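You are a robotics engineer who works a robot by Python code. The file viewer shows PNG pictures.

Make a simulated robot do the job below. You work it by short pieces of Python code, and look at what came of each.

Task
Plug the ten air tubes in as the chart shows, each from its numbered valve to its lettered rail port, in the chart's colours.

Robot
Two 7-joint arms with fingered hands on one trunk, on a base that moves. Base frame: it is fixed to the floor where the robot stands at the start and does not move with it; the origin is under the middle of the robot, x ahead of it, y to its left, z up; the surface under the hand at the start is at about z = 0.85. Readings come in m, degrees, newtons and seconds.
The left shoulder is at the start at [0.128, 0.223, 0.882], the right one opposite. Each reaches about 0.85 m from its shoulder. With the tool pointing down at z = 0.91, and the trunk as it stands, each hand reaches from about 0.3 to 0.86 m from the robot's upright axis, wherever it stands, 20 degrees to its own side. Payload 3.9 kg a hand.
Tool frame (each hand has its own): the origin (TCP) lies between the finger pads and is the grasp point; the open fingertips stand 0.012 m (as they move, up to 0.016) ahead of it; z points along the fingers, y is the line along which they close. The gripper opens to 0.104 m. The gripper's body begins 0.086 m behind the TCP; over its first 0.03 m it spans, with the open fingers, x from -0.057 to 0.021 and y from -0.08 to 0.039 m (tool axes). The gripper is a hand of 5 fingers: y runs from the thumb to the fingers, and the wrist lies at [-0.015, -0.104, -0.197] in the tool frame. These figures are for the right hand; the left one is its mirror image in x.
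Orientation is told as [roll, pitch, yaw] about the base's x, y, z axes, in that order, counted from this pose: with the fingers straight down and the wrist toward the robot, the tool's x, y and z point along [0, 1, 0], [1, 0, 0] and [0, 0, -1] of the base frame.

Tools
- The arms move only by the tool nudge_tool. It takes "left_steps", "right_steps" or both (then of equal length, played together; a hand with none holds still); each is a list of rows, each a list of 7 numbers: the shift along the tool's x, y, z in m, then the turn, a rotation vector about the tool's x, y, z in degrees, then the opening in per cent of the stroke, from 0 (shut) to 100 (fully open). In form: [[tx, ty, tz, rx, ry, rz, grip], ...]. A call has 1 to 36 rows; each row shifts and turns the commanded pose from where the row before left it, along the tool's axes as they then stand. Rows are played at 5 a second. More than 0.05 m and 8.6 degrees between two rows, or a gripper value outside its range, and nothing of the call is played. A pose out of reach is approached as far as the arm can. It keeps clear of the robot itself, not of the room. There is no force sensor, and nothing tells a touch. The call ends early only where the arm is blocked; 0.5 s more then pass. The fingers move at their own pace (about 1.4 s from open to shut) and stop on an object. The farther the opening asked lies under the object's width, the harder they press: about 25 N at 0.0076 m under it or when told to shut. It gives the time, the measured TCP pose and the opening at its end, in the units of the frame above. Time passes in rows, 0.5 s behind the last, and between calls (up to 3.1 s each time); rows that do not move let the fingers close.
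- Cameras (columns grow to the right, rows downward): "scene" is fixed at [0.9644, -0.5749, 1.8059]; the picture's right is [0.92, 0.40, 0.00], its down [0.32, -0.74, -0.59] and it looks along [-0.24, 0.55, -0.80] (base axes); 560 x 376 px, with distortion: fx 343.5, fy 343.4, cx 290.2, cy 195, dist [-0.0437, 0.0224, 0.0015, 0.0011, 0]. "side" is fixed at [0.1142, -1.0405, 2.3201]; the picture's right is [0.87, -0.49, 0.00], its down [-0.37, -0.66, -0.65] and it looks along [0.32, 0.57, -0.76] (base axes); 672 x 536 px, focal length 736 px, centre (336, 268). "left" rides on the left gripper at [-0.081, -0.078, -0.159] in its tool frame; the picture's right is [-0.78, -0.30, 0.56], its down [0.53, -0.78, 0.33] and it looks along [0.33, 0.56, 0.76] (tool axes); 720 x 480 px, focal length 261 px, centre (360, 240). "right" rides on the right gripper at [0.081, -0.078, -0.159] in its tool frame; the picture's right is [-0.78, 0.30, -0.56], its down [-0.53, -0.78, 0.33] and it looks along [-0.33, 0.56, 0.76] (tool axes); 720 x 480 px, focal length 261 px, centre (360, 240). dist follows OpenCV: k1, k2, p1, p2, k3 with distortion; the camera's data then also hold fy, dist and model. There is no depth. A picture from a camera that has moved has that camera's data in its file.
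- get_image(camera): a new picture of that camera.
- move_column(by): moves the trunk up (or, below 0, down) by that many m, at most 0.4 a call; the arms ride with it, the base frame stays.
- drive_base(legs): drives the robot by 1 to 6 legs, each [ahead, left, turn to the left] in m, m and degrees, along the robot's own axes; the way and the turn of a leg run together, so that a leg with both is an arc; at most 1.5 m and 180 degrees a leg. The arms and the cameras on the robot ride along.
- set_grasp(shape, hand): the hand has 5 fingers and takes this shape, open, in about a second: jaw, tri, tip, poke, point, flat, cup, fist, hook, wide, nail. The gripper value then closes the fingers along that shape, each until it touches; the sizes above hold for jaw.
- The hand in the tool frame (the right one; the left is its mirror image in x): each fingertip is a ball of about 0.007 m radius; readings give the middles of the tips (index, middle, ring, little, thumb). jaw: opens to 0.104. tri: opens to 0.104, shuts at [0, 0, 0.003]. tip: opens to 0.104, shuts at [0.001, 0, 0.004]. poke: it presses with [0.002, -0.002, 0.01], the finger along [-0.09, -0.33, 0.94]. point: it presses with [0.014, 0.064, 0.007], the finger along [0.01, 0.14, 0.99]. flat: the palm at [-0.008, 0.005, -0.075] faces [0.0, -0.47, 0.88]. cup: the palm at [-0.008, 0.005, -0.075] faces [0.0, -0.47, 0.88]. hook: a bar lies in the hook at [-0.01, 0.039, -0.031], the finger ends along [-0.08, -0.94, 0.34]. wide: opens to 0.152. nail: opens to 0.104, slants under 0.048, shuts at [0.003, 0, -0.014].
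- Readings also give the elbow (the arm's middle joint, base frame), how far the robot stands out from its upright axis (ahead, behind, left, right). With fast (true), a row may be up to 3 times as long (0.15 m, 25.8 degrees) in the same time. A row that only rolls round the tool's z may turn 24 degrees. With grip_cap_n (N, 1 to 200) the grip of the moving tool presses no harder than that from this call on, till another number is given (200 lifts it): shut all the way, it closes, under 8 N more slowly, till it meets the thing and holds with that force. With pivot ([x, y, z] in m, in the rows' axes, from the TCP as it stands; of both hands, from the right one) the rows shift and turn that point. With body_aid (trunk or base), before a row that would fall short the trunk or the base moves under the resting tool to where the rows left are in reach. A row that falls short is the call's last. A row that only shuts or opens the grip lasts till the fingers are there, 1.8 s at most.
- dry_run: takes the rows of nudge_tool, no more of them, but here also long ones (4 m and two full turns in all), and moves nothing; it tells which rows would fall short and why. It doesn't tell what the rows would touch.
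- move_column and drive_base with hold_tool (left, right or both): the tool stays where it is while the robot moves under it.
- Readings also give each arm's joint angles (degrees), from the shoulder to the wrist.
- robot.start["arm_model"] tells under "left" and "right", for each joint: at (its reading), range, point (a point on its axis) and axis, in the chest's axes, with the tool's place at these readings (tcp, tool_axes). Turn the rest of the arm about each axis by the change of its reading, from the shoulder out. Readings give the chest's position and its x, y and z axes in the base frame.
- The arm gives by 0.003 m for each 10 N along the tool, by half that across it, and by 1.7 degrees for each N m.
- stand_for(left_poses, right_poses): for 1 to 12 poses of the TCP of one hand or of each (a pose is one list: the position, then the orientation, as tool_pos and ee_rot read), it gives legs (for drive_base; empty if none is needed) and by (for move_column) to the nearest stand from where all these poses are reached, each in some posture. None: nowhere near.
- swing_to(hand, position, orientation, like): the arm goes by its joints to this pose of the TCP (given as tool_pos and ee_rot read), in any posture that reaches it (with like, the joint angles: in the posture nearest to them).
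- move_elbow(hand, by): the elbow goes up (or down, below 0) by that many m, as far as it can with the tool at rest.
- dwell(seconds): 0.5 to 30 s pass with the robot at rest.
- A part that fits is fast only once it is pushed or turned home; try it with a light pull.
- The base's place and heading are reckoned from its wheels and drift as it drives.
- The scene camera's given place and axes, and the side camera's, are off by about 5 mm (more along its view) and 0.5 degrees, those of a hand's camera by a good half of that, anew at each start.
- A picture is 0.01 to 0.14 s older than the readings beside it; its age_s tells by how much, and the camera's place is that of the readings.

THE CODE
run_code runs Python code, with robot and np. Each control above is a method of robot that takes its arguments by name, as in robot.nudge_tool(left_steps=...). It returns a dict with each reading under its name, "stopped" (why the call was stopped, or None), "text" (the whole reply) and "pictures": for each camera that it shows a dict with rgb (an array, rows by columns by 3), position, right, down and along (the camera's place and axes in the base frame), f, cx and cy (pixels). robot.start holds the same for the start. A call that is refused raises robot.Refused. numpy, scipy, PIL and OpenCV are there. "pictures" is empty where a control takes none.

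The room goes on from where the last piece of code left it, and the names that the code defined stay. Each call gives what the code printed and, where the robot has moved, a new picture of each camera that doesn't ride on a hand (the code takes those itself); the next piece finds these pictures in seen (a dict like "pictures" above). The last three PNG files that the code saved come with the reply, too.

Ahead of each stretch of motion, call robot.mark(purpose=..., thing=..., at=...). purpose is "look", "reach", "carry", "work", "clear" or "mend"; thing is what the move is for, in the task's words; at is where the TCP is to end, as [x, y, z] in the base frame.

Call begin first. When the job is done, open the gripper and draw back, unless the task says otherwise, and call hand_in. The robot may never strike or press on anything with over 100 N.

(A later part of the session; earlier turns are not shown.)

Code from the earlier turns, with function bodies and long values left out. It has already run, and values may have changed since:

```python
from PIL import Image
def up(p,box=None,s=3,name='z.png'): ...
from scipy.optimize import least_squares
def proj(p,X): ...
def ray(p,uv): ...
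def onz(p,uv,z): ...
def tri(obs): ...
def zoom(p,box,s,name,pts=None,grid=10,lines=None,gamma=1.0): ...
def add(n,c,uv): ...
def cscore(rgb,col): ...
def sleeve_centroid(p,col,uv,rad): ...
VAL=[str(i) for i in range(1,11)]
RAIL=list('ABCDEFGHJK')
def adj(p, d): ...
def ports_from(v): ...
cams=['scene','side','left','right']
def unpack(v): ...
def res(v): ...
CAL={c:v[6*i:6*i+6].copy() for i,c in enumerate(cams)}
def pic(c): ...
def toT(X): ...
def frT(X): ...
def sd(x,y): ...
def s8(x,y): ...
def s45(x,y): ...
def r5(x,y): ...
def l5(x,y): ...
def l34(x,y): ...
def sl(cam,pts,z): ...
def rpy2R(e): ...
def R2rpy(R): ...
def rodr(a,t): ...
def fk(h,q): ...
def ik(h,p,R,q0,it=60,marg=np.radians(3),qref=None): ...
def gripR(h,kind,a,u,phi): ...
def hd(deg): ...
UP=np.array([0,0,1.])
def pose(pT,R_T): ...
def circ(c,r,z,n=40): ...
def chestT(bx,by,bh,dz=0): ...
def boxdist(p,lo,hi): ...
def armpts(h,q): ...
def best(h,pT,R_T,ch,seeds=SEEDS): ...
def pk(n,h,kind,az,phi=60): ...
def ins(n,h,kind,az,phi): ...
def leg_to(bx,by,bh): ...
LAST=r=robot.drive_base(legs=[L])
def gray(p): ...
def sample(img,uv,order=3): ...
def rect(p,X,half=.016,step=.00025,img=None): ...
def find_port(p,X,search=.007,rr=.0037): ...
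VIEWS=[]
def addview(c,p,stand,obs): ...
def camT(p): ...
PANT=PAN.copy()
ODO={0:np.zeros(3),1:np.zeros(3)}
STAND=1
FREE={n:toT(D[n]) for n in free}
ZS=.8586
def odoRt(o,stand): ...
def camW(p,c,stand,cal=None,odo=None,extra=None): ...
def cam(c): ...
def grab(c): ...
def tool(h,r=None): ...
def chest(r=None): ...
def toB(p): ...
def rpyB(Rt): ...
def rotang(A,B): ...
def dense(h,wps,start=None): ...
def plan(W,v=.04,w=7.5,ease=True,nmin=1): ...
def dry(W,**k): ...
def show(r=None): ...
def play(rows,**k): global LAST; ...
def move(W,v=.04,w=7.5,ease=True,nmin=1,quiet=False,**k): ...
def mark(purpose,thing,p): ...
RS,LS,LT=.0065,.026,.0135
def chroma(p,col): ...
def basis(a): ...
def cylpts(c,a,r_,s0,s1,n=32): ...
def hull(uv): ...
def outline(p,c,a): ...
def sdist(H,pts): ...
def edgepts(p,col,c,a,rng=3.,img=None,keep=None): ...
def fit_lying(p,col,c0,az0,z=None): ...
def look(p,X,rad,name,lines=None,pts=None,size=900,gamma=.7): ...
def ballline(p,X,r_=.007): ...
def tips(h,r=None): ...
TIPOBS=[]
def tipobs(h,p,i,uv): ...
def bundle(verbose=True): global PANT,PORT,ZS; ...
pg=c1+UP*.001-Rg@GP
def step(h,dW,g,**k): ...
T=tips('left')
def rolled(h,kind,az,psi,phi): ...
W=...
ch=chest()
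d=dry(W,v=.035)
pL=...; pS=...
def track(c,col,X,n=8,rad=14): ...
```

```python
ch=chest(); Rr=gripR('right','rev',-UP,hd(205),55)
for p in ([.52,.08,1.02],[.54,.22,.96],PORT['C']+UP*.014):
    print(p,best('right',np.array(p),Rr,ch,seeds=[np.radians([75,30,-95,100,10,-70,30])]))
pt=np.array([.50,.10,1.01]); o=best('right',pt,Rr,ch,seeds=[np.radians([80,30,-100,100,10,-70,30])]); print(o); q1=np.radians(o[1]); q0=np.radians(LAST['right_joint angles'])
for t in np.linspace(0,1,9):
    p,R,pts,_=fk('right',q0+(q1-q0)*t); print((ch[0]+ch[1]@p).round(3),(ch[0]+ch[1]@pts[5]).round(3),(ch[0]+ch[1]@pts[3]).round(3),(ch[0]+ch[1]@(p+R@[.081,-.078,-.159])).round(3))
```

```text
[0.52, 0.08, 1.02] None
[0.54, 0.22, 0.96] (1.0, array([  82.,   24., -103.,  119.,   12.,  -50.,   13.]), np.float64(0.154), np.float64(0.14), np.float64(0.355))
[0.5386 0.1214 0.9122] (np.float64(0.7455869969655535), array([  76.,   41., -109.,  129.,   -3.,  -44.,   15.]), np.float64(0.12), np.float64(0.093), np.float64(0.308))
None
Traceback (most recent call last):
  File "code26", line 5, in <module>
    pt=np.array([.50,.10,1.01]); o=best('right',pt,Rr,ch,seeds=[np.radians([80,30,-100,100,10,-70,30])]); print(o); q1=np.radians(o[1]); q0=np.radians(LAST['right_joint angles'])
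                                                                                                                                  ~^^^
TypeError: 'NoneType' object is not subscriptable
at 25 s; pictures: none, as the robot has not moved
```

```python
Rr=gripR('right','rev',-UP,hd(220),55)
for p in ([.53,.15,1.0],[.49,.18,.97],[.54,.22,.96],PORT['C']+UP*.014):
    print(p,best('right',np.array(p),Rr,ch,seeds=[np.radians([85,30,-105,115,10,-50,20])]))
pt=np.array([.525,.15,.99]); o=best('right',pt,Rr,ch,seeds=[np.radians([85,30,-105,115,10,-50,20])]); print(o); q1=np.radians(o[1]); q0=np.radians(LAST['right_joint angles'])
for t in np.linspace(0,1,9):
    p,R,pts,_=fk('right',q0+(q1-q0)*t); print((ch[0]+ch[1]@p).round(3),(ch[0]+ch[1]@pts[5]).round(3),(ch[0]+ch[1]@pts[3]).round(3),(ch[0]+ch[1]@(p+R@[.081,-.078,-.159])).round(3))
```

```text
[0.53, 0.15, 1.0] (np.float64(0.7289632169423783), array([  98.,   41., -113.,  129.,   19.,  -26.,    6.]), np.float64(0.15), np.float64(0.18), np.float64(0.307))
[0.49, 0.18, 0.97] (np.float64(0.7160800774771399), array([  90.,   33., -111.,  130.,   10.,  -36.,   11.]), np.float64(0.123), np.float64(0.15), np.float64(0.305))
[0.54, 0.22, 0.96] (1.0, array([  91.,   28., -111.,  116.,   14.,  -26.,   10.]), np.float64(0.175), np.float64(0.14), np.float64(0.369))
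[0.5386 0.1214 0.9122] (np.float64(0.976373868735555), array([  83.,   45., -115.,  124.,   -2.,  -21.,   11.]), np.float64(0.15), np.float64(0.093), np.float64(0.33))
(np.float64(0.7145253427796738), array([  96.,   40., -113.,  130.,   16.,  -27.,    7.]), np.float64(0.145), np.float64(0.17), np.float64(0.305))
[ 0.762 -0.027  1.202] [ 0.669 -0.076  1.399] [ 0.54  -0.319  1.271] [0.661 0.023 1.361]
[0.7   0.063 1.174] [ 0.655 -0.052  1.361] [ 0.543 -0.316  1.264] [0.643 0.054 1.36 ]
[0.627 0.13  1.166] [ 0.637 -0.032  1.321] [ 0.546 -0.314  1.256] [0.641 0.07  1.351]
[0.567 0.173 1.176] [ 0.616 -0.018  1.28 ] [ 0.548 -0.312  1.249] [0.651 0.074 1.32 ]
[0.534 0.2   1.186] [ 0.592 -0.009  1.241] [ 0.55  -0.309  1.241] [0.66  0.071 1.26 ]
[0.529 0.213 1.179] [ 0.565 -0.006  1.204] [ 0.551 -0.308  1.233] [0.646 0.057 1.177]
[0.538 0.213 1.141] [ 0.536 -0.009  1.17 ] [ 0.553 -0.306  1.226] [0.598 0.034 1.095]
[0.54  0.195 1.073] [ 0.504 -0.016  1.14 ] [ 0.554 -0.304  1.218] [0.522 0.004 1.037]
[0.52  0.151 0.99 ] [ 0.472 -0.027  1.115] [ 0.555 -0.303  1.21 ] [ 0.437 -0.023  1.015]
at 25 s; pictures: none, as the robot has not moved
```

```python
pt=np.array([.655,.02,1.07]); o=best('right',pt,Rr,ch,seeds=[np.radians([95,45,-100,115,30,-30,20])]); print(o); q1=np.radians(o[1]); q0=np.radians(LAST['right_joint angles'])
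for t in np.linspace(0,1,9):
    p,R,pts,_=fk('right',q0+(q1-q0)*t); print((ch[0]+ch[1]@p).round(3),(ch[0]+ch[1]@pts[5]).round(3),(ch[0]+ch[1]@pts[3]).round(3),(ch[0]+ch[1]@(p+R@[.081,-.078,-.159])).round(3))
```

```text
(np.float64(0.152481512271253), array([ 134.,   56., -144.,  116.,   -2.,   15.,   32.]), np.float64(0.224), np.float64(0.25), np.float64(0.367))
[ 0.762 -0.027  1.202] [ 0.669 -0.076  1.399] [ 0.54  -0.319  1.271] [0.661 0.023 1.361]
[0.725 0.018 1.184] [ 0.661 -0.072  1.379] [ 0.534 -0.329  1.28 ] [0.667 0.034 1.369]
[0.689 0.052 1.173] [ 0.655 -0.073  1.355] [ 0.527 -0.339  1.289] [0.685 0.029 1.366]
[0.661 0.075 1.167] [ 0.65  -0.078  1.33 ] [ 0.519 -0.35   1.296] [0.711 0.008 1.343]
[0.647 0.086 1.163] [ 0.644 -0.088  1.303] [ 0.511 -0.36   1.302] [ 0.731 -0.027  1.297]
[0.646 0.085 1.154] [ 0.638 -0.102  1.276] [ 0.503 -0.371  1.307] [ 0.731 -0.071  1.234]
[0.653 0.073 1.136] [ 0.63  -0.119  1.249] [ 0.493 -0.382  1.311] [ 0.699 -0.114  1.168]
[0.659 0.05  1.108] [ 0.619 -0.138  1.223] [ 0.484 -0.394  1.314] [ 0.64  -0.144  1.119]
[0.659 0.02  1.073] [ 0.606 -0.158  1.198] [ 0.474 -0.405  1.315] [ 0.572 -0.153  1.097]
at 25 s; pictures: none, as the robot has not moved
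```

```python
for q1d in ([95,38,-100,105,20,-55,15],[95,35,-95,100,20,-50,20],[90,38,-100,105,10,-50,15]):
    q1=np.radians(q1d); print(q1d)
    for t in np.linspace(0,1,6):
        p,R,pts,_=fk('right',q0+(q1-q0)*t); print((ch[0]+ch[1]@p).round(3),(ch[0]+ch[1]@pts[5]).round(3),(ch[0]+ch[1]@pts[3]).round(3))
    print(rotang(ch[1]@R,gripR('right','rev',-UP,hd(208),55)))
```

```text
[95, 38, -100, 105, 20, -55, 15]
[ 0.762 -0.027  1.202] [ 0.669 -0.076  1.399] [ 0.54  -0.319  1.271]
[0.687 0.12  1.21 ] [ 0.663 -0.05   1.353] [ 0.545 -0.313  1.26 ]
[0.649 0.193 1.275] [ 0.654 -0.028  1.306] [ 0.549 -0.307  1.248]
[0.7   0.199 1.303] [ 0.639 -0.012  1.259] [ 0.553 -0.301  1.236]
[0.777 0.16  1.222] [0.62  0.    1.212] [ 0.556 -0.296  1.223]
[0.781 0.083 1.067] [0.597 0.007 1.168] [ 0.558 -0.291  1.21 ]
39.115154561374005
[95, 35, -95, 100, 20, -50, 20]
[ 0.762 -0.027  1.202] [ 0.669 -0.076  1.399] [ 0.54  -0.319  1.271]
[0.689 0.122 1.216] [ 0.665 -0.049  1.359] [ 0.546 -0.31   1.26 ]
[0.652 0.197 1.288] [ 0.657 -0.025  1.318] [ 0.551 -0.3    1.249]
[0.702 0.207 1.325] [ 0.645 -0.005  1.277] [ 0.556 -0.291  1.238]
[0.779 0.178 1.255] [0.63  0.012 1.236] [ 0.559 -0.283  1.225]
[0.791 0.123 1.108] [0.611 0.025 1.196] [ 0.562 -0.274  1.213]
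39.72799654275485
[90, 38, -100, 105, 10, -50, 15]
[ 0.762 -0.027  1.202] [ 0.669 -0.076  1.399] [ 0.54  -0.319  1.271]
[0.693 0.116 1.196] [ 0.666 -0.049  1.345] [ 0.546 -0.312  1.255]
[0.653 0.192 1.245] [ 0.657 -0.027  1.29 ] [ 0.551 -0.306  1.239]
[0.693 0.205 1.266] [ 0.641 -0.011  1.236] [ 0.555 -0.301  1.222]
[0.763 0.172 1.192] [0.62  0.    1.182] [ 0.557 -0.295  1.204]
[0.775 0.101 1.045] [0.593 0.005 1.132] [ 0.558 -0.291  1.187]
34.09443299372287
at 25 s; pictures: none, as the robot has not moved
```

```python
for q1d in ([88,58,-100,118,5,-45,15],[85,55,-100,122,0,-40,15]):
    q1=np.radians(q1d); print(q1d)
    for t in np.linspace(0,1,6):
        p,R,pts,_=fk('right',q0+(q1-q0)*t); print((ch[0]+ch[1]@p).round(3),(ch[0]+ch[1]@pts[5]).round(3),(ch[0]+ch[1]@pts[3]).round(3))
    print(rotang(ch[1]@R,gripR('right','rev',-UP,hd(208),55)))
def follow(h,W,q0=None,ch=None,pr=True,**k):
    ch=ch or chest(); rows,traj=plan({h:W},**k); q=np.radians(LAST[h+'_joint angles']) if q0 is None else q0; out=[]
    for p,R in zip(*traj[h]):
        q,e=ik(h,ch[1].T@(p-ch[0]),ch[1].T@R,q,marg=np.radians(1)); out.append(q)
        if pr: print(p.round(3),np.degrees(q).round(),round(e,4),(ch[0]+ch[1]@fk(h,q)[2][3]).round(2))
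    return out
```

```text
[88, 58, -100, 118, 5, -45, 15]
[ 0.762 -0.027  1.202] [ 0.669 -0.076  1.399] [ 0.54  -0.319  1.271]
[0.698 0.087 1.188] [ 0.666 -0.073  1.34 ] [ 0.539 -0.334  1.25 ]
[0.661 0.142 1.226] [ 0.655 -0.075  1.281] [ 0.535 -0.349  1.231]
[0.696 0.134 1.246] [ 0.637 -0.081  1.224] [ 0.529 -0.364  1.213]
[0.759 0.077 1.179] [ 0.611 -0.091  1.171] [ 0.52  -0.379  1.196]
[ 0.764 -0.013  1.039] [ 0.578 -0.105  1.125] [ 0.51  -0.394  1.182]
35.80786508031133
[85, 55, -100, 122, 0, -40, 15]
[ 0.762 -0.027  1.202] [ 0.669 -0.076  1.399] [ 0.54  -0.319  1.271]
[0.692 0.09  1.178] [ 0.662 -0.066  1.335] [ 0.541 -0.33   1.248]
[0.64  0.151 1.204] [ 0.646 -0.062  1.271] [ 0.539 -0.342  1.227]
[0.656 0.157 1.219] [ 0.621 -0.064  1.211] [ 0.534 -0.354  1.206]
[0.705 0.119 1.158] [ 0.588 -0.072  1.156] [ 0.527 -0.367  1.187]
[0.71  0.046 1.027] [ 0.548 -0.085  1.11 ] [ 0.518 -0.38   1.17 ]
24.80605932834505
at 25 s; pictures: none, as the robot has not moved
```

```python
q1d=[85,55,-100,122,0,-40,15]; p,R,_,_=fk('right',np.radians(q1d)); pt=ch[0]+ch[1]@p; Rt=ch[1]@R
mark('reach','free end of the yellow air tube, for port C',[.54,.22,.96])
LAST=robot.swing_to(hand='right',position=[float(x) for x in toB(pt)],orientation=[float(x) for x in rpyB(Rt)],like=q1d); show()
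o=track('side','Y',[.54,.22,.95],5)
pS=grab('side');pC=grab('scene');pR=grab('right');pL=grab('left')
up(pR,None,2,'a.png'); look(pC,[.55,.22,1.0],50,'b.png')
```

```text
left: p [0.5593 0.2999 1.2752] open 0.002 q [112.7, 43.7, -76.4, 78.6, 119.2, -80.6, 14.2] elbow [0.238 0.492 1.293]
right: p [0.7095 0.047  1.0279] open 0.1039 q [84.0, 55.3, -98.9, 122.5, 0.1, -40.5, 14.2] elbow [ 0.517 -0.382  1.169]
t 29.8 stopped None chest z 1.1995
None [195.5 223.4]
None [196.2 220.7]
None [197.1 220.2]
None [197.6 223.3]
None [196.4 225.5]
at 32 s; pictures: scene, side, a.png, b.png
```

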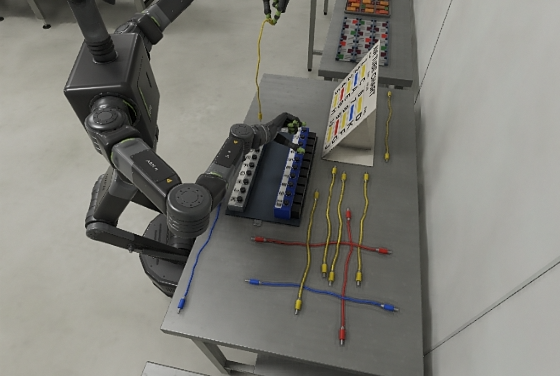

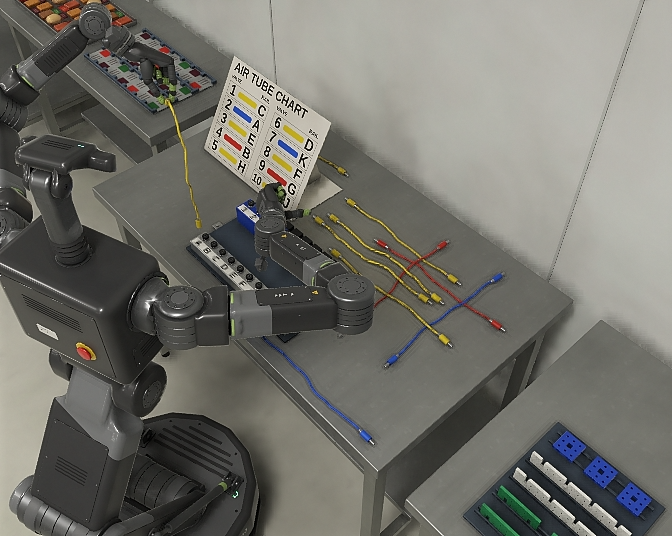

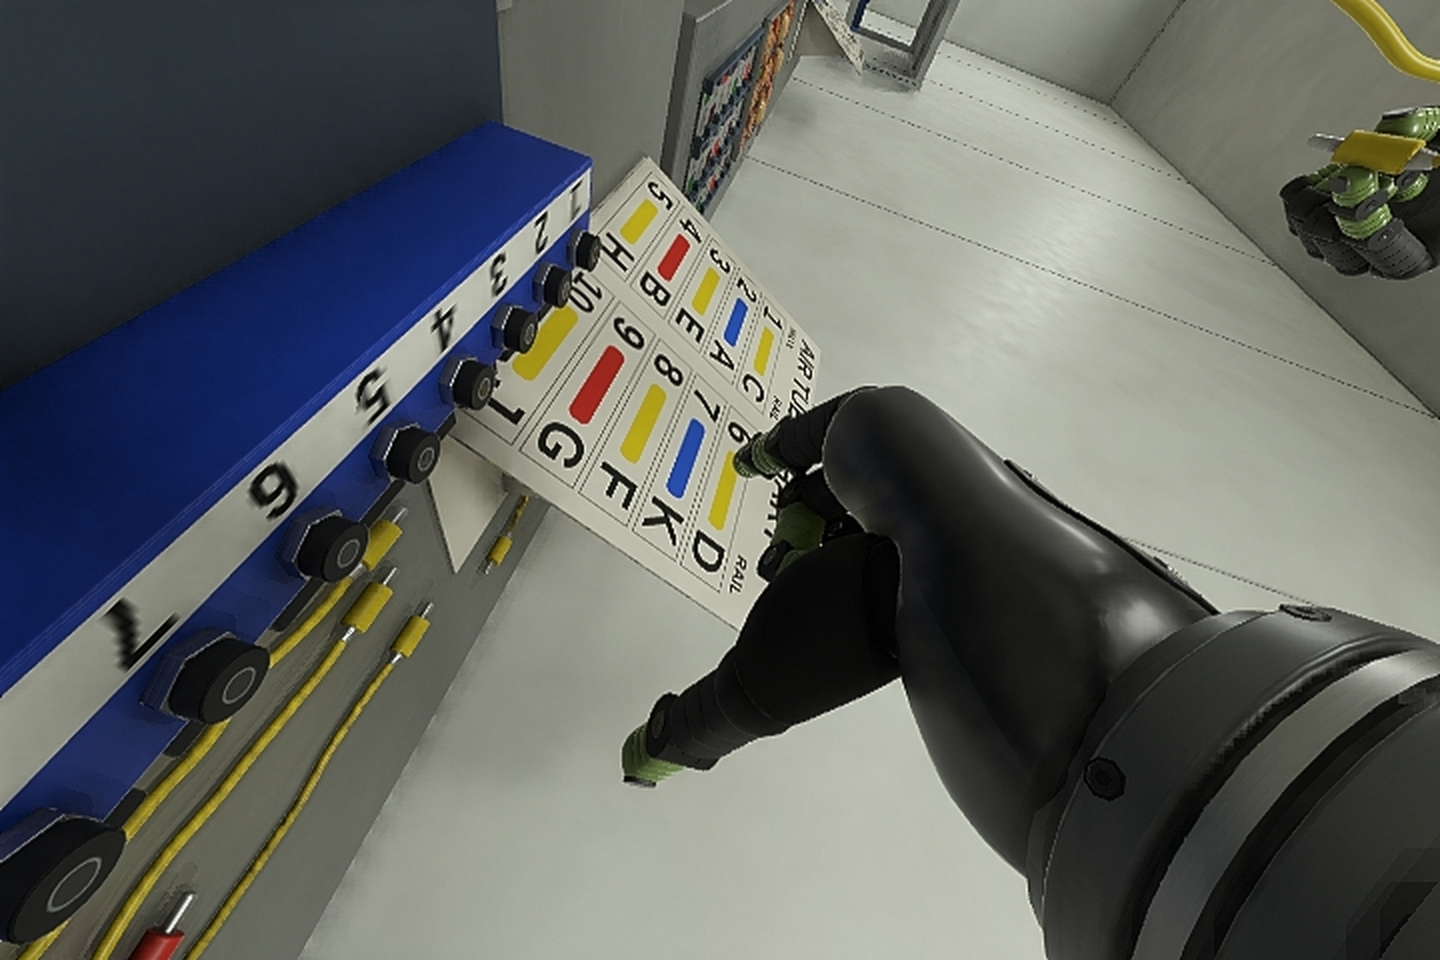

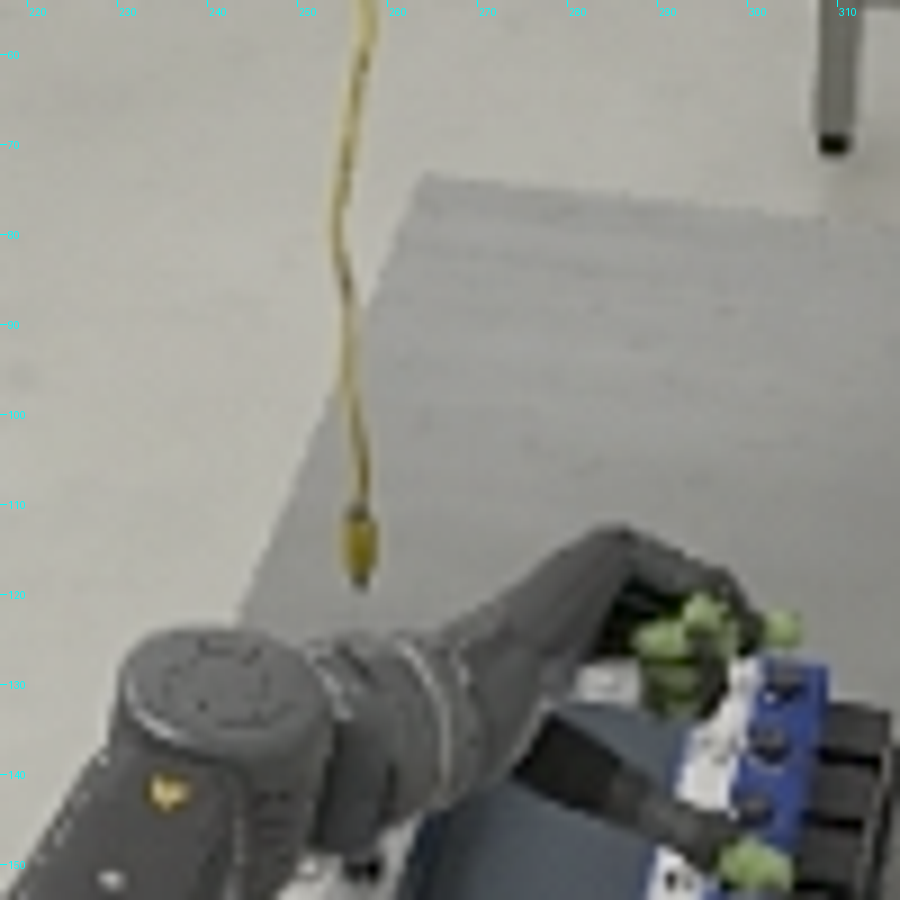

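```python
def portobs(p,search=.004,thr=.62,pr=True,names=None):
    obs={};txt=[];off={}
    for n in (names or VAL+RAIL):
        f=find_port(p,PORT[n],search)
        if f and f[1]>thr: obs[n]=f[0]; off[n]=f[0]-proj(p,PORT[n])[0]; txt.append(f'{n}:{f[1]:.2f}{off[n].round(1)}')
    if len(obs)>=3:
        med=np.median(list(off.values()),0); obs={n:o for n,o in obs.items() if np.linalg.norm(off[n]-med)<2.5}
    if pr: print(p.get('cam'),' '.join(txt))
    return obs
for p in(pR,pL): addview(p['cam'],p['raw'],STAND,portobs(p))
bundle()
def recam(p): q=camW(p['raw'],p['cam'],STAND); q['raw']=p['raw']; q['cam']=p['cam']; return q
pR=recam(pR);pL=recam(pL);pS=recam(pS);pC=recam(pC)
def dirfrom(a0,x): e,f=basis(a0); a=a0+e*x[0]+f*x[1]; return a/np.linalg.norm(a)
def fit_plug(ps,col,c0,a0,sc=.004,sa=.25,rngs=(4,2.5,2),keeps=None,extra=None,pr=True):
    x=np.zeros(5); imgs=[chroma(p,col) for p in ps]; c0=np.array(c0,float); a0=np.array(a0,float)
    for rng in rngs:
        c,a=c0+x[:3],dirfrom(a0,x[3:]); Es=[edgepts(p,col,c,a,rng,im,None if keeps is None else keeps[i]) for i,(p,im) in enumerate(zip(ps,imgs))]
        def f(x):
            c,a=c0+x[:3],dirfrom(a0,x[3:]); Pn=cylpts(c,a,RS,-LS/2,LS/2)
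            r=[sdist(hull(proj(p,Pn)),E)/.5 for p,E in zip(ps,Es) if len(E)]
            return np.concatenate(r+[x[:3]/sc,x[3:]/sa]+([extra(c,a)] if extra else []))
        r=least_squares(f,x,loss='cauchy',x_scale=[.001]*3+[.05]*2); x=r.x
    c,a=c0+x[:3],dirfrom(a0,x[3:])
    if pr: print('fit',c.round(4),a.round(3),[len(E) for E in Es],[np.abs(sdist(hull(proj(p,cylpts(c,a,RS,-LS/2,LS/2))),E)).mean().round(2) for p,E in zip(ps,Es) if len(E)])
    return c,a,Es
def inhand(h,c,a):
    p,R=tool(h); ct,at=R.T@(c-p),R.T@a; print(h,'in hand: c',(ct*1000).round(1),'a',at.round(3),'phi',np.degrees(np.arctan2(abs(at[0]),at[2])).round(1)); return ct,at
def sheet(items,name,size=600):
    ims=[look(p,X,rad,None,lines=L,pts=E,size=size,gamma=.65).resize((size,size)) for p,X,rad,L,E in items]
    W=Image.new('RGB',(size*len(ims),size))
    for i,im in enumerate(ims): W.paste(im,(i*size,0))
    W.save(name)
p,R=tool('left'); f=np.radians(62)
c,a,Es=fit_plug([pL,pR],'Y',p+R@[0,0,.005],R@[np.sin(f),0,np.cos(f)],rngs=(6,4,2.5,2)); HL=inhand('left',c,a)
sheet([(pL,c,35,outline(pL,c,a),Es[0]),(pR,c,45,outline(pR,c,a),Es[1])],'a.png',750)
```

```text
right 
left C:0.74[-0.9 -0.5] D:0.69[-0.8 -0.4] E:0.64[-1.  -0.3] G:0.67[-1.  -0.3]
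3 right 24 rms 0.22 [-0.05  0.02 -0.1   0.   -0.05  0.01]
4 left 6 rms 0.07 [-0.12  0.31 -0.08 -0.03 -0.01  0.06]
5 right 19 rms 0.13 [ 0.25 -0.08  0.3   0.02  0.08 -0.02]
6 left 1 rms 0.12 [-0.16 -0.05  0.03  0.01 -0.02  0.  ]
8 left 4 rms 0.07 [ 0.14  0.06 -0.1  -0.02  0.08 -0.01]
[[-0.0461  1.7004  3.0513  0.027   0.2094  0.2987]
 [ 1.8143 -0.2446  2.8549  0.191   0.0322  0.0124]]
panel [ 0.6942  0.0256 -0.0005  0.0382  0.9209 -0.1558  0.      0.8984] ZS 0.8563 odo {1: array([-2.67,  1.65, -0.19])}
fit [0.5573 0.2931 1.2686] [ 0.235  0.612 -0.756] [57, 114] [np.float64(0.52), np.float64(0.38)]
left in hand: c [-3.4  0.5  8.8] a [0.909 0.036 0.415] phi 65.5
at 32 s; pictures: a.png
```

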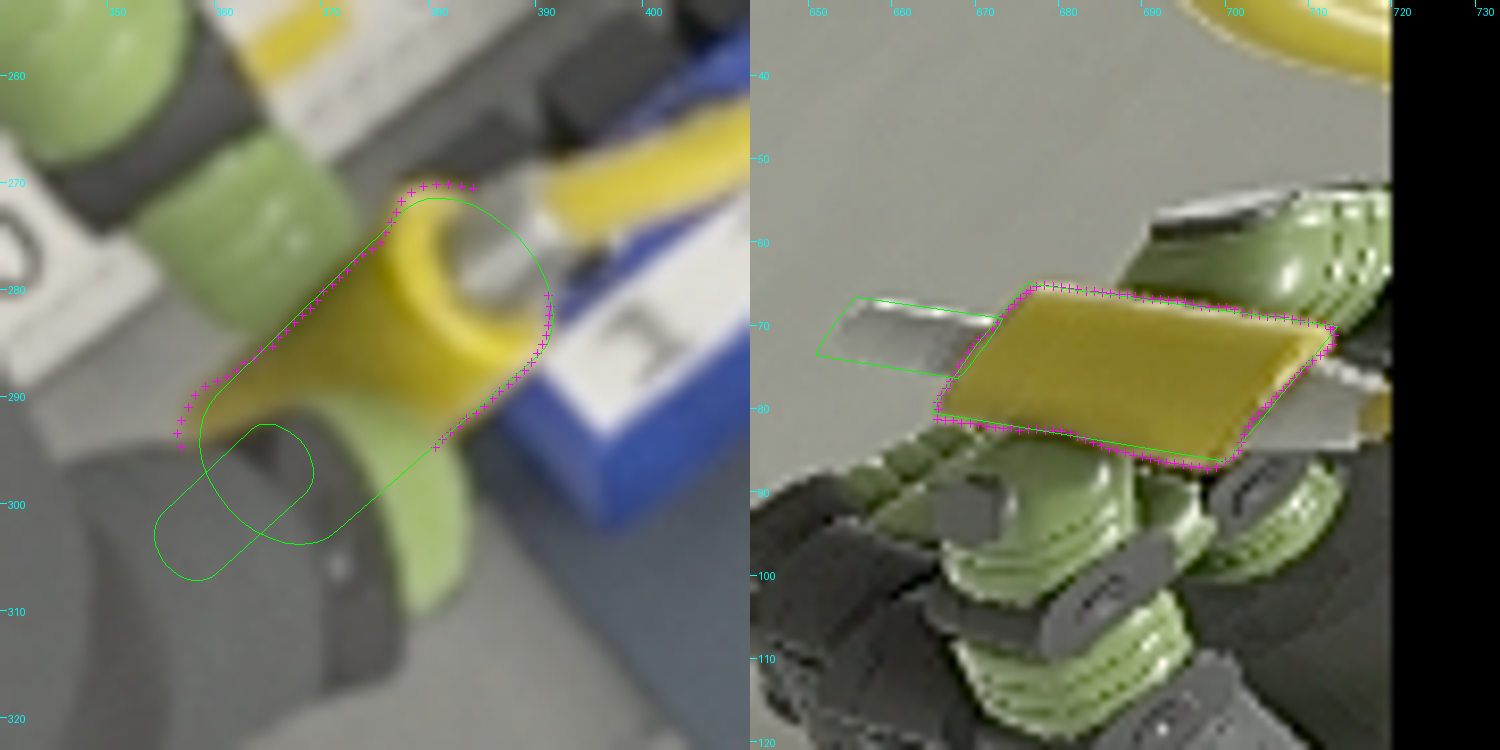

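```python
def f2(x):
    cc,aa=c+x[:3],dirfrom(a,x[3:5]); Pn=cylpts(cc,aa,x[5],-x[6]/2,x[6]/2)
    return np.concatenate([sdist(hull(proj(p,Pn)),E)/.5 for p,E in zip([pL,pR],Es)])
r=least_squares(f2,[0,0,0,0,0,.0065,.026],loss='soft_l1',x_scale=[.001]*3+[.05]*2+[.001]*2); print(r.x,np.abs(r.fun).mean()*.5); inhand('left',c+r.x[:3],dirfrom(a,r.x[3:5]))
ims=[]
for n in ['1','2','3','4','5','6','7','8']:
    I,g,uv=rect(pR,PORT[n],.014); ims.append(I); print(n,find_port(pR,PORT[n],.007))
up(np.clip(np.vstack([np.hstack(ims[:4]),np.hstack(ims[4:])])*2,0,255).astype(np.uint8),None,3,'a.png')
def ringline(p,X,r_): t=np.linspace(0,2*np.pi,40); return proj(p,X+r_*np.stack([np.cos(t),np.sin(t),0*t],1))
zoom(pR,(0,200,250,480),5,'b.png',lines=[ringline(pR,PORT[n],r_) for n in '5678' for r_ in(.0037,.009)],gamma=.55)
```

```text
[ 0.0001 -0.      0.     -0.0352 -0.07    0.0067  0.0252] 0.3756318823674559
left in hand: c [-3.5  0.6  8.7] a [0.937 0.004 0.349] phi 69.6
1 (array([291.9823, 123.2904]), 0.2705601751804352, array([0.6877, 0.195 , 0.9209]))
2 (array([276.0494, 141.0324]), 0.2646087110042572, array([0.6875, 0.1567, 0.9209]))
3 (array([256.8439, 162.5221]), 0.24842976033687592, array([0.6874, 0.1193, 0.9209]))
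4 (array([232.1925, 190.9317]), 0.2112106829881668, array([0.6879, 0.0811, 0.9209]))
5 (array([198.4622, 234.5471]), 0.2325683832168579, array([0.6919, 0.0399, 0.9209]))
6 None
7 None
8 None
at 32 s; pictures: a.png, b.png
```

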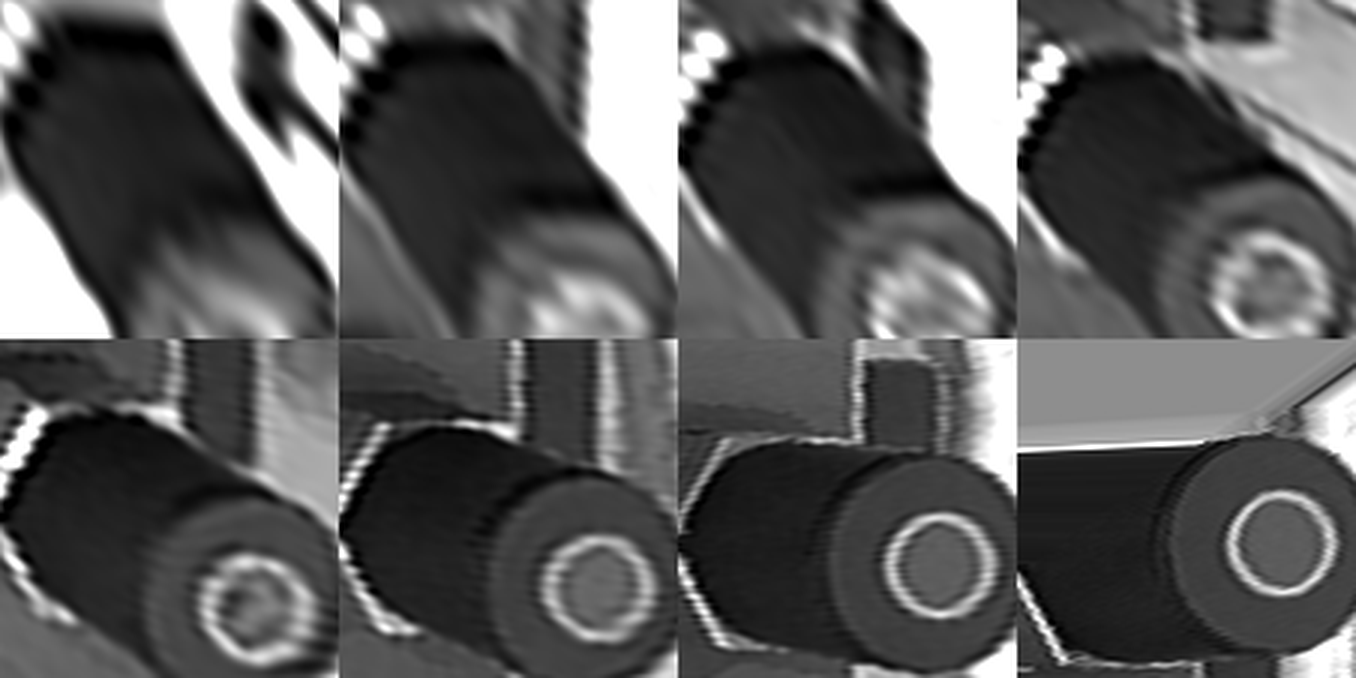

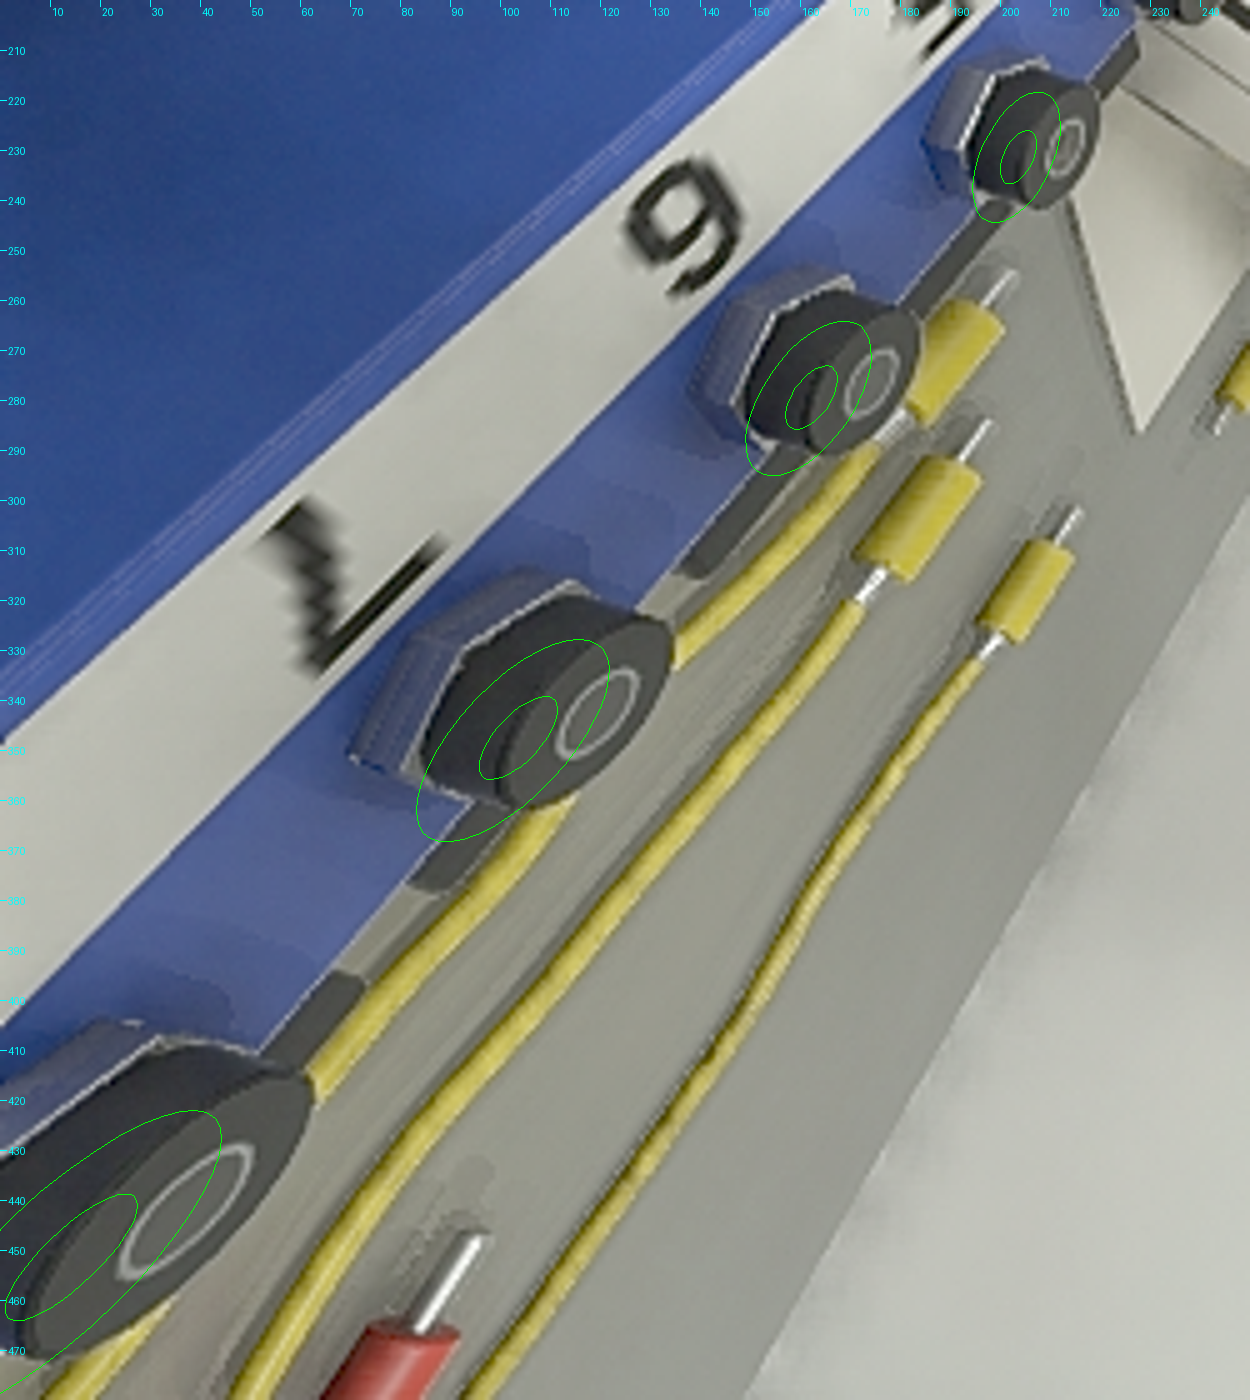

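```python
obs={}
for n in '12345678':
    X=onz(pR,proj(pR,PORT[n]+[0,.001,.006])[0],PORT[n][2]); f=find_port(pR,X,.005,rr=.004); print(n,f)
    if f and f[1]>.5: obs[n]=f[0]
VIEWS[7]['obs']=obs
def pnp(p,obs,sp=.004,sr=.5,pts=None):
    pts=pts or PORT; ns=list(obs); Xs=np.array([pts[n] for n in ns]); U=np.array([obs[n] for n in ns])
    r=least_squares(lambda d:np.r_[(proj(adj(p,d),Xs)-U).ravel()/.25,d[:3]/sp,d[3:]/np.radians(sr)],np.zeros(6),loss='soft_l1',x_scale=[.001]*3+[.003]*3)
    q=adj(p,r.x); return q,r.x,np.sqrt(((proj(q,Xs)-U)**2).mean())
q,d,e=pnp(pR,obs); print(d*[1e3,1e3,1e3,57.3,57.3,57.3],e,(q['position']-pR['position'])*1e3)
for n in ['Y3a','Y4a','Y6b']:
    X=FREE[n]; uv=proj(q,X)[0]; f=sleeve_centroid(q,n[0],uv,max(5,q['f']*.02/np.linalg.norm(X-q['position']))); print(n,f-uv); obs[n]=f
bundle()
```

```text
1 None
2 (array([282.9431, 145.2726]), 0.5260996222496033, array([0.701 , 0.1732, 0.9209]))
3 (array([264.7817, 167.0471]), 0.6403036713600159, array([0.701 , 0.133 , 0.9209]))
4 (array([242.1792, 194.4291]), 0.7353628277778625, array([0.7012, 0.093 , 0.9209]))
5 (array([213.1829, 229.5218]), 0.6974848508834839, array([0.7014, 0.0532, 0.9209]))
6 (array([174.3511, 276.6051]), 0.6424036026000977, array([0.7017, 0.0131, 0.9209]))
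7 (array([119.7871, 342.5947]), 0.6217090487480164, array([ 0.7019, -0.027 ,  0.9209]))
8 (array([ 37.6824, 441.8915]), 0.5907768607139587, array([ 0.7021, -0.0671,  0.9209]))
[-4.2699  0.8929 -2.5255 -0.204  -0.1272  0.1018] 0.038445843366381516 [-0.2952 -3.2069 -3.8777]
Y3a [-2.2806 -0.7487]
Y4a [-1.7404 -0.9817]
Y6b [-1.6266 -0.6223]
3 right 24 rms 0.22 [-0.09 -0.14 -0.13  0.01 -0.07  0.04]
4 left 6 rms 0.06 [-0.26  0.41 -0.06 -0.04 -0.02  0.06]
5 right 19 rms 0.13 [ 0.03 -0.2   0.44  0.09  0.02 -0.  ]
6 left 1 rms 0.2 [-0.28  0.03  0.04 -0.   -0.03  0.01]
7 right 10 rms 0.17 [-2.68  0.3  -1.18 -0.18  0.02 -0.03]
8 left 4 rms 0.08 [ 0.15  0.05 -0.1  -0.02  0.08 -0.01]
[[-0.2688  1.6382  2.7403  0.0052  0.2027  0.3019]
 [ 1.0934 -0.6775  1.8692  0.1533  0.1021 -0.0323]]
panel [ 0.6934  0.0257 -0.0006  0.0381  0.9224 -0.1554  0.      0.8998] ZS 0.8572 odo {1: array([-2.78,  1.08, -0.23])}
at 32 s; pictures: none, as the robot has not moved
```

```python
RS,LS,LT=.0068,.0253,.0125
for V in VIEWS: V.pop('e',None)
def bundle(verbose=True):
    global PANT,ZS,PORT
    st=[s for s in ODO if s>0]; fn=list(FREE); hv=[i for i,V in enumerate(VIEWS) if V['cam'] in('left','right')]
    v0=np.r_[np.concatenate([CAL[c] for c in cams]),PANT,ZS,np.concatenate([ODO[s] for s in st]),np.concatenate([FREE[n] for n in fn]),np.concatenate([VIEWS[i].get('e',np.zeros(6)) for i in hv])]
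    o1=33;o2=o1+3*len(st);o3=o2+3*len(fn)
    def un(v):
        cal={c:v[6*i:6*i+6] for i,c in enumerate(cams)}; od={0:np.zeros(3)}; od.update({s:v[o1+3*i:o1+3*i+3] for i,s in enumerate(st)})
        Dd=ports_from(v[24:32]); Dd.update({n:v[o2+3*i:o2+3*i+3] for i,n in enumerate(fn)})
        ex={i:v[o3+6*k:o3+6*k+6] for k,i in enumerate(hv)}; return cal,od,Dd,ex
    def res(v,rep=False):
        cal,od,Dd,ex=un(v); r=[]
        for i,V in enumerate(VIEWS):
            c=V['cam']; q=camW(V['p'],c,V['stand'],cal[c],od[V['stand']],ex.get(i)); ns=list(V['obs'])
            if ns:
                e=proj(q,np.array([Dd[n] for n in ns]))-np.array([V['obs'][n] for n in ns])
                sg=np.array([.22 if(n in VAL+RAIL and i in ex) else .5 for n in ns]); r.append((e/sg[:,None]).ravel())
                if rep and i>=len(VIEWS)-7: print(i,c,len(ns),'rms',np.sqrt((e**2).mean()).round(2),(ex[i]*[1e3,1e3,1e3,57.3,57.3,57.3]).round(2) if i in ex else '')
            if i in ex: r.append(ex[i]/np.array([.0013]*3+[np.radians(.15)]*3))
        for h,p,X,uv in TIPOBS: r.append((proj(adj(p,cal[h]),X)[0]-uv)/.8)
        for i,c in enumerate(cams):
            k=1 if i<2 else .55
            r.append(cal[c]/(k*np.array([.004,.004,.008]+[np.radians(.4)]*3)))
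        for s in st: r.append(od[s]/[.02,.02,.03])
        r.append([(Dd[n][2]-v[32])/.001 for n in fn if n[0] in'YRB']); return np.concatenate(r)
    r=least_squares(res,v0,loss='soft_l1',f_scale=2,x_scale='jac',max_nfev=15); v=r.x; cal,od,Dd,ex=un(v)
    CAL.update({c:cal[c].copy() for c in cal}); ODO.update({s:od[s].copy() for s in od}); PANT=v[24:32].copy(); ZS=v[32]; FREE.update({n:Dd[n].copy() for n in fn})
    for i in ex: VIEWS[i]['e']=ex[i].copy()
    PORT=ports_from(PANT)
    if verbose:
        res(v,True); print(v[12:24].reshape(2,6)*[1e3,1e3,1e3,57.3,57.3,57.3]); print('panel',PANT,'ZS',round(ZS,4),'odo',{s:(ODO[s]*[1e3,1e3,57.3]).round(2) for s in st})
bundle()
pS=recam(pS);pC=recam(pC)
Xh,e=tri([(pS,np.array([196.5,222.6])),(pC,np.array([255.8,114.6]))]); print(Xh,e)
Rr=gripR('right','rev',-UP,hd(208),55)
pre=Xh+hd(208)*.04+UP*.005
W={'right':[([.57,.11,1.0],Rr,60),(pre,Rr,40)]}
qs=follow('right',W['right'],v=.03); dry(W,v=.03)
```

```text
2 left 34 rms 0.23 [ 0.72 -0.1   0.25  0.04  0.04  0.03]
3 right 24 rms 0.23 [ 0.45  0.18 -0.32  0.05 -0.08  0.05]
4 left 6 rms 0.04 [-0.4   1.   -0.23 -0.04 -0.01  0.09]
5 right 19 rms 0.11 [ 0.07 -0.59  0.66  0.08 -0.05 -0.02]
6 left 1 rms 0.13 [-1.87  0.2   0.22 -0.01 -0.08  0.01]
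7 right 10 rms 0.12 [-1.6   0.74 -0.68 -0.13  0.12 -0.07]
8 left 4 rms 0.06 [ 0.63  0.12 -0.23 -0.03  0.08 -0.03]
[[ 0.0127  1.1825  1.1528  0.0155  0.1201  0.2208]
 [ 1.3232 -1.0263  1.2809  0.0929  0.1126 -0.092 ]]
panel [ 0.6921  0.0246  0.0001  0.038   0.9242 -0.1551 -0.      0.9018] ZS 0.8596 odo {1: array([-3.52,  0.03, -0.23])}
[0.5127 0.1821 0.9784] [ 0.0176  0.0524  0.0251 -0.0748]
[0.693 0.051 1.025] [  85.   55. -100.  123.    2.  -39.   13.] 0.0 [ 0.52 -0.38  1.17]
[0.666 0.063 1.019] [  86.   54. -102.  126.    6.  -38.   11.] 0.0 [ 0.52 -0.38  1.18]
[0.639 0.075 1.014] [  88.   53. -103.  128.    9.  -37.    9.] 0.0 [ 0.52 -0.37  1.18]
[0.613 0.088 1.008] [  90.   51. -105.  130.   13.  -36.    7.] 0.0 [ 0.53 -0.36  1.19]
[0.586 0.102 1.003] [  91.   49. -107.  131.   17.  -35.    6.] 0.0 [ 0.53 -0.35  1.19]
[0.56  0.115 0.998] [  91.   46. -107.  132.   18.  -37.    7.] 0.0 [ 0.54 -0.34  1.19]
[0.534 0.13  0.993] [  88.   42. -105.  134.   15.  -44.    9.] 0.0 [ 0.55 -0.31  1.18]
[0.508 0.145 0.989] [  86.   37. -104.  136.   12.  -50.   11.] 0.0 [ 0.56 -0.29  1.17]
[0.488 0.157 0.985] [  84.   32. -104.  136.   11.  -56.   13.] 0.0 [ 0.56 -0.26  1.16]
[0.477 0.163 0.983] [  83.   30. -104.  136.   10.  -58.   13.] 0.0 [ 0.56 -0.25  1.15]
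10 rows; every row is in reach
right fingertips at the last pose, as now bent (base frame): [[0.396, 0.308, 0.982], [0.411, 0.239, 1.018], [0.415, 0.238, 1.035], [0.416, 0.238, 1.048], [0.474, 0.219, 0.982]]
at 35 s; pictures: scene, side
```

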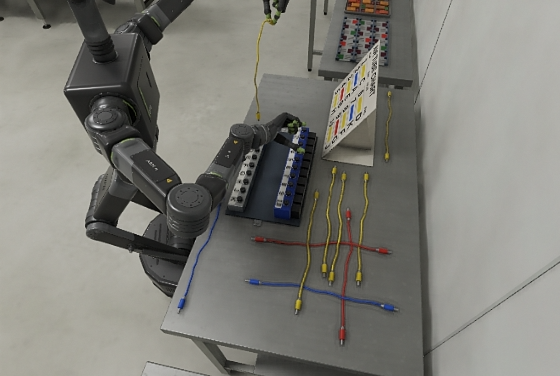

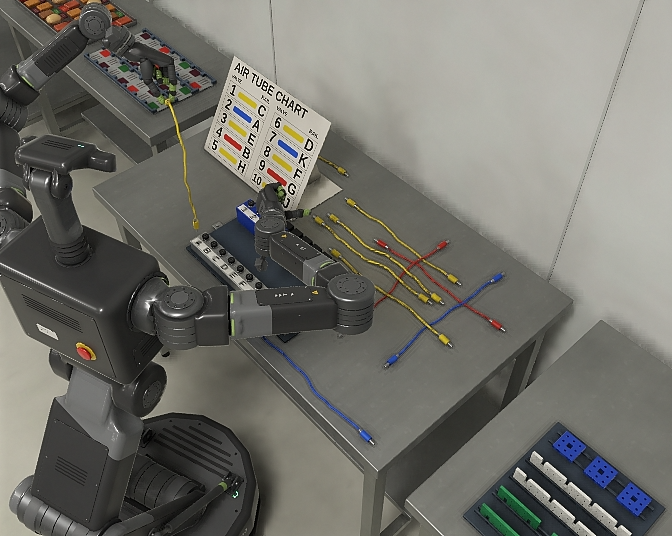

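```python
pre=Xh+hd(212)*.04+UP*.004
W={'right':[([.60,.075,1.01],Rr,45),([.515,.115,.99],Rr,38),(pre,Rr,36)]}
rows,traj=plan(W,v=.03)
for p,R in zip(*traj['right']): print(np.linalg.norm((p+R@[0,.035,.003]-Xh)[:2]).round(3),end=' ')
d=dry(W,v=.03)
if 'every row is in reach' in d['text']:
    move(W,v=.03); show()
    pR=grab('right'); pL=grab('left'); up(pR,None,2,'a.png')
    cs_=[]
    for i in range(5):
        p=grab('right'); print(sleeve_centroid(p,'Y',proj(p,Xh)[0],25),proj(p,Xh)[0])
```

```text
0.203 0.175 0.147 0.12 0.095 0.071 0.051 0.037 0.034 0.042 0.049 11 rows; every row is in reach
right fingertips at the last pose, as now bent (base frame): [[0.398, 0.306, 0.981], [0.412, 0.236, 1.017], [0.416, 0.236, 1.034], [0.418, 0.236, 1.047], [0.476, 0.217, 0.981]]
right 11 rows; off [ 0.6 -1.7 -0.3] 0.05
left: p [0.5579 0.2982 1.2753] open 0.0001 q [112.7, 43.7, -76.4, 78.6, 119.2, -80.6, 14.2] elbow [0.237 0.491 1.293]
right: p [0.4794 0.1592 0.9821] open 0.0365 q [82.7, 30.9, -103.8, 137.3, 9.5, -58.0, 13.3] elbow [ 0.563 -0.254  1.152]
t 41.8 stopped None chest z 1.1995
[326.9628 315.4125] [352.3459 305.0075]
[326.9614 315.4066] [352.3459 305.0075]
[326.9741 315.3997] [352.3459 305.0075]
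[326.9522 315.4326] [352.3459 305.0075]
[326.9638 315.4035] [352.3459 305.0075]
at 42 s; pictures: scene, side, a.png
```

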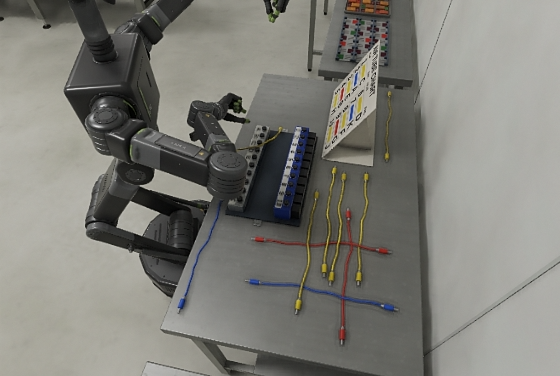

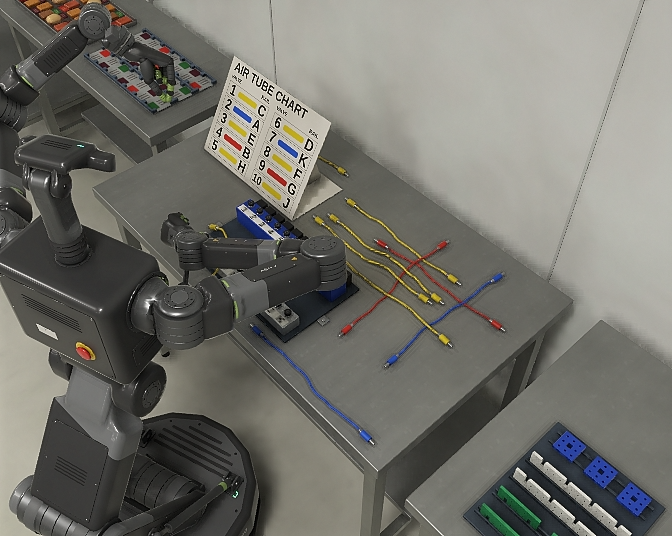

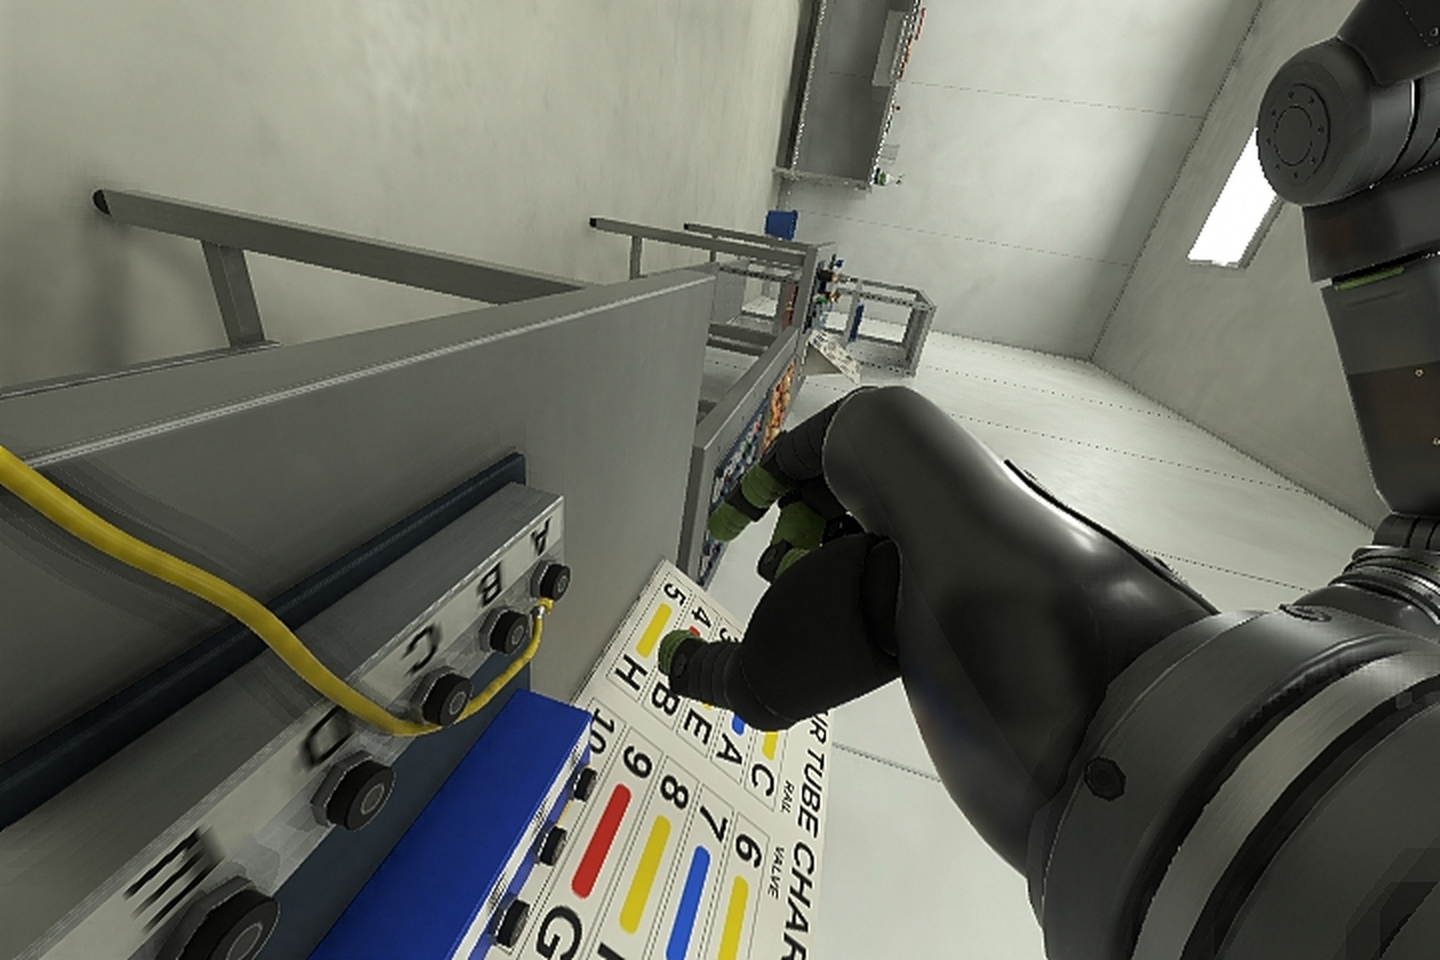

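```python
pL=grab('left');pC=grab('scene');pS=grab('side')
up(pL,(300,160,720,480),3.4,'a.png'); zoom(pC,(200,100,320,220),9,'b.png',gamma=.7); zoom(pS,(140,190,300,350),7,'c.png',gamma=.7)
```

```text
at 42 s; pictures: a.png, b.png, c.png
```

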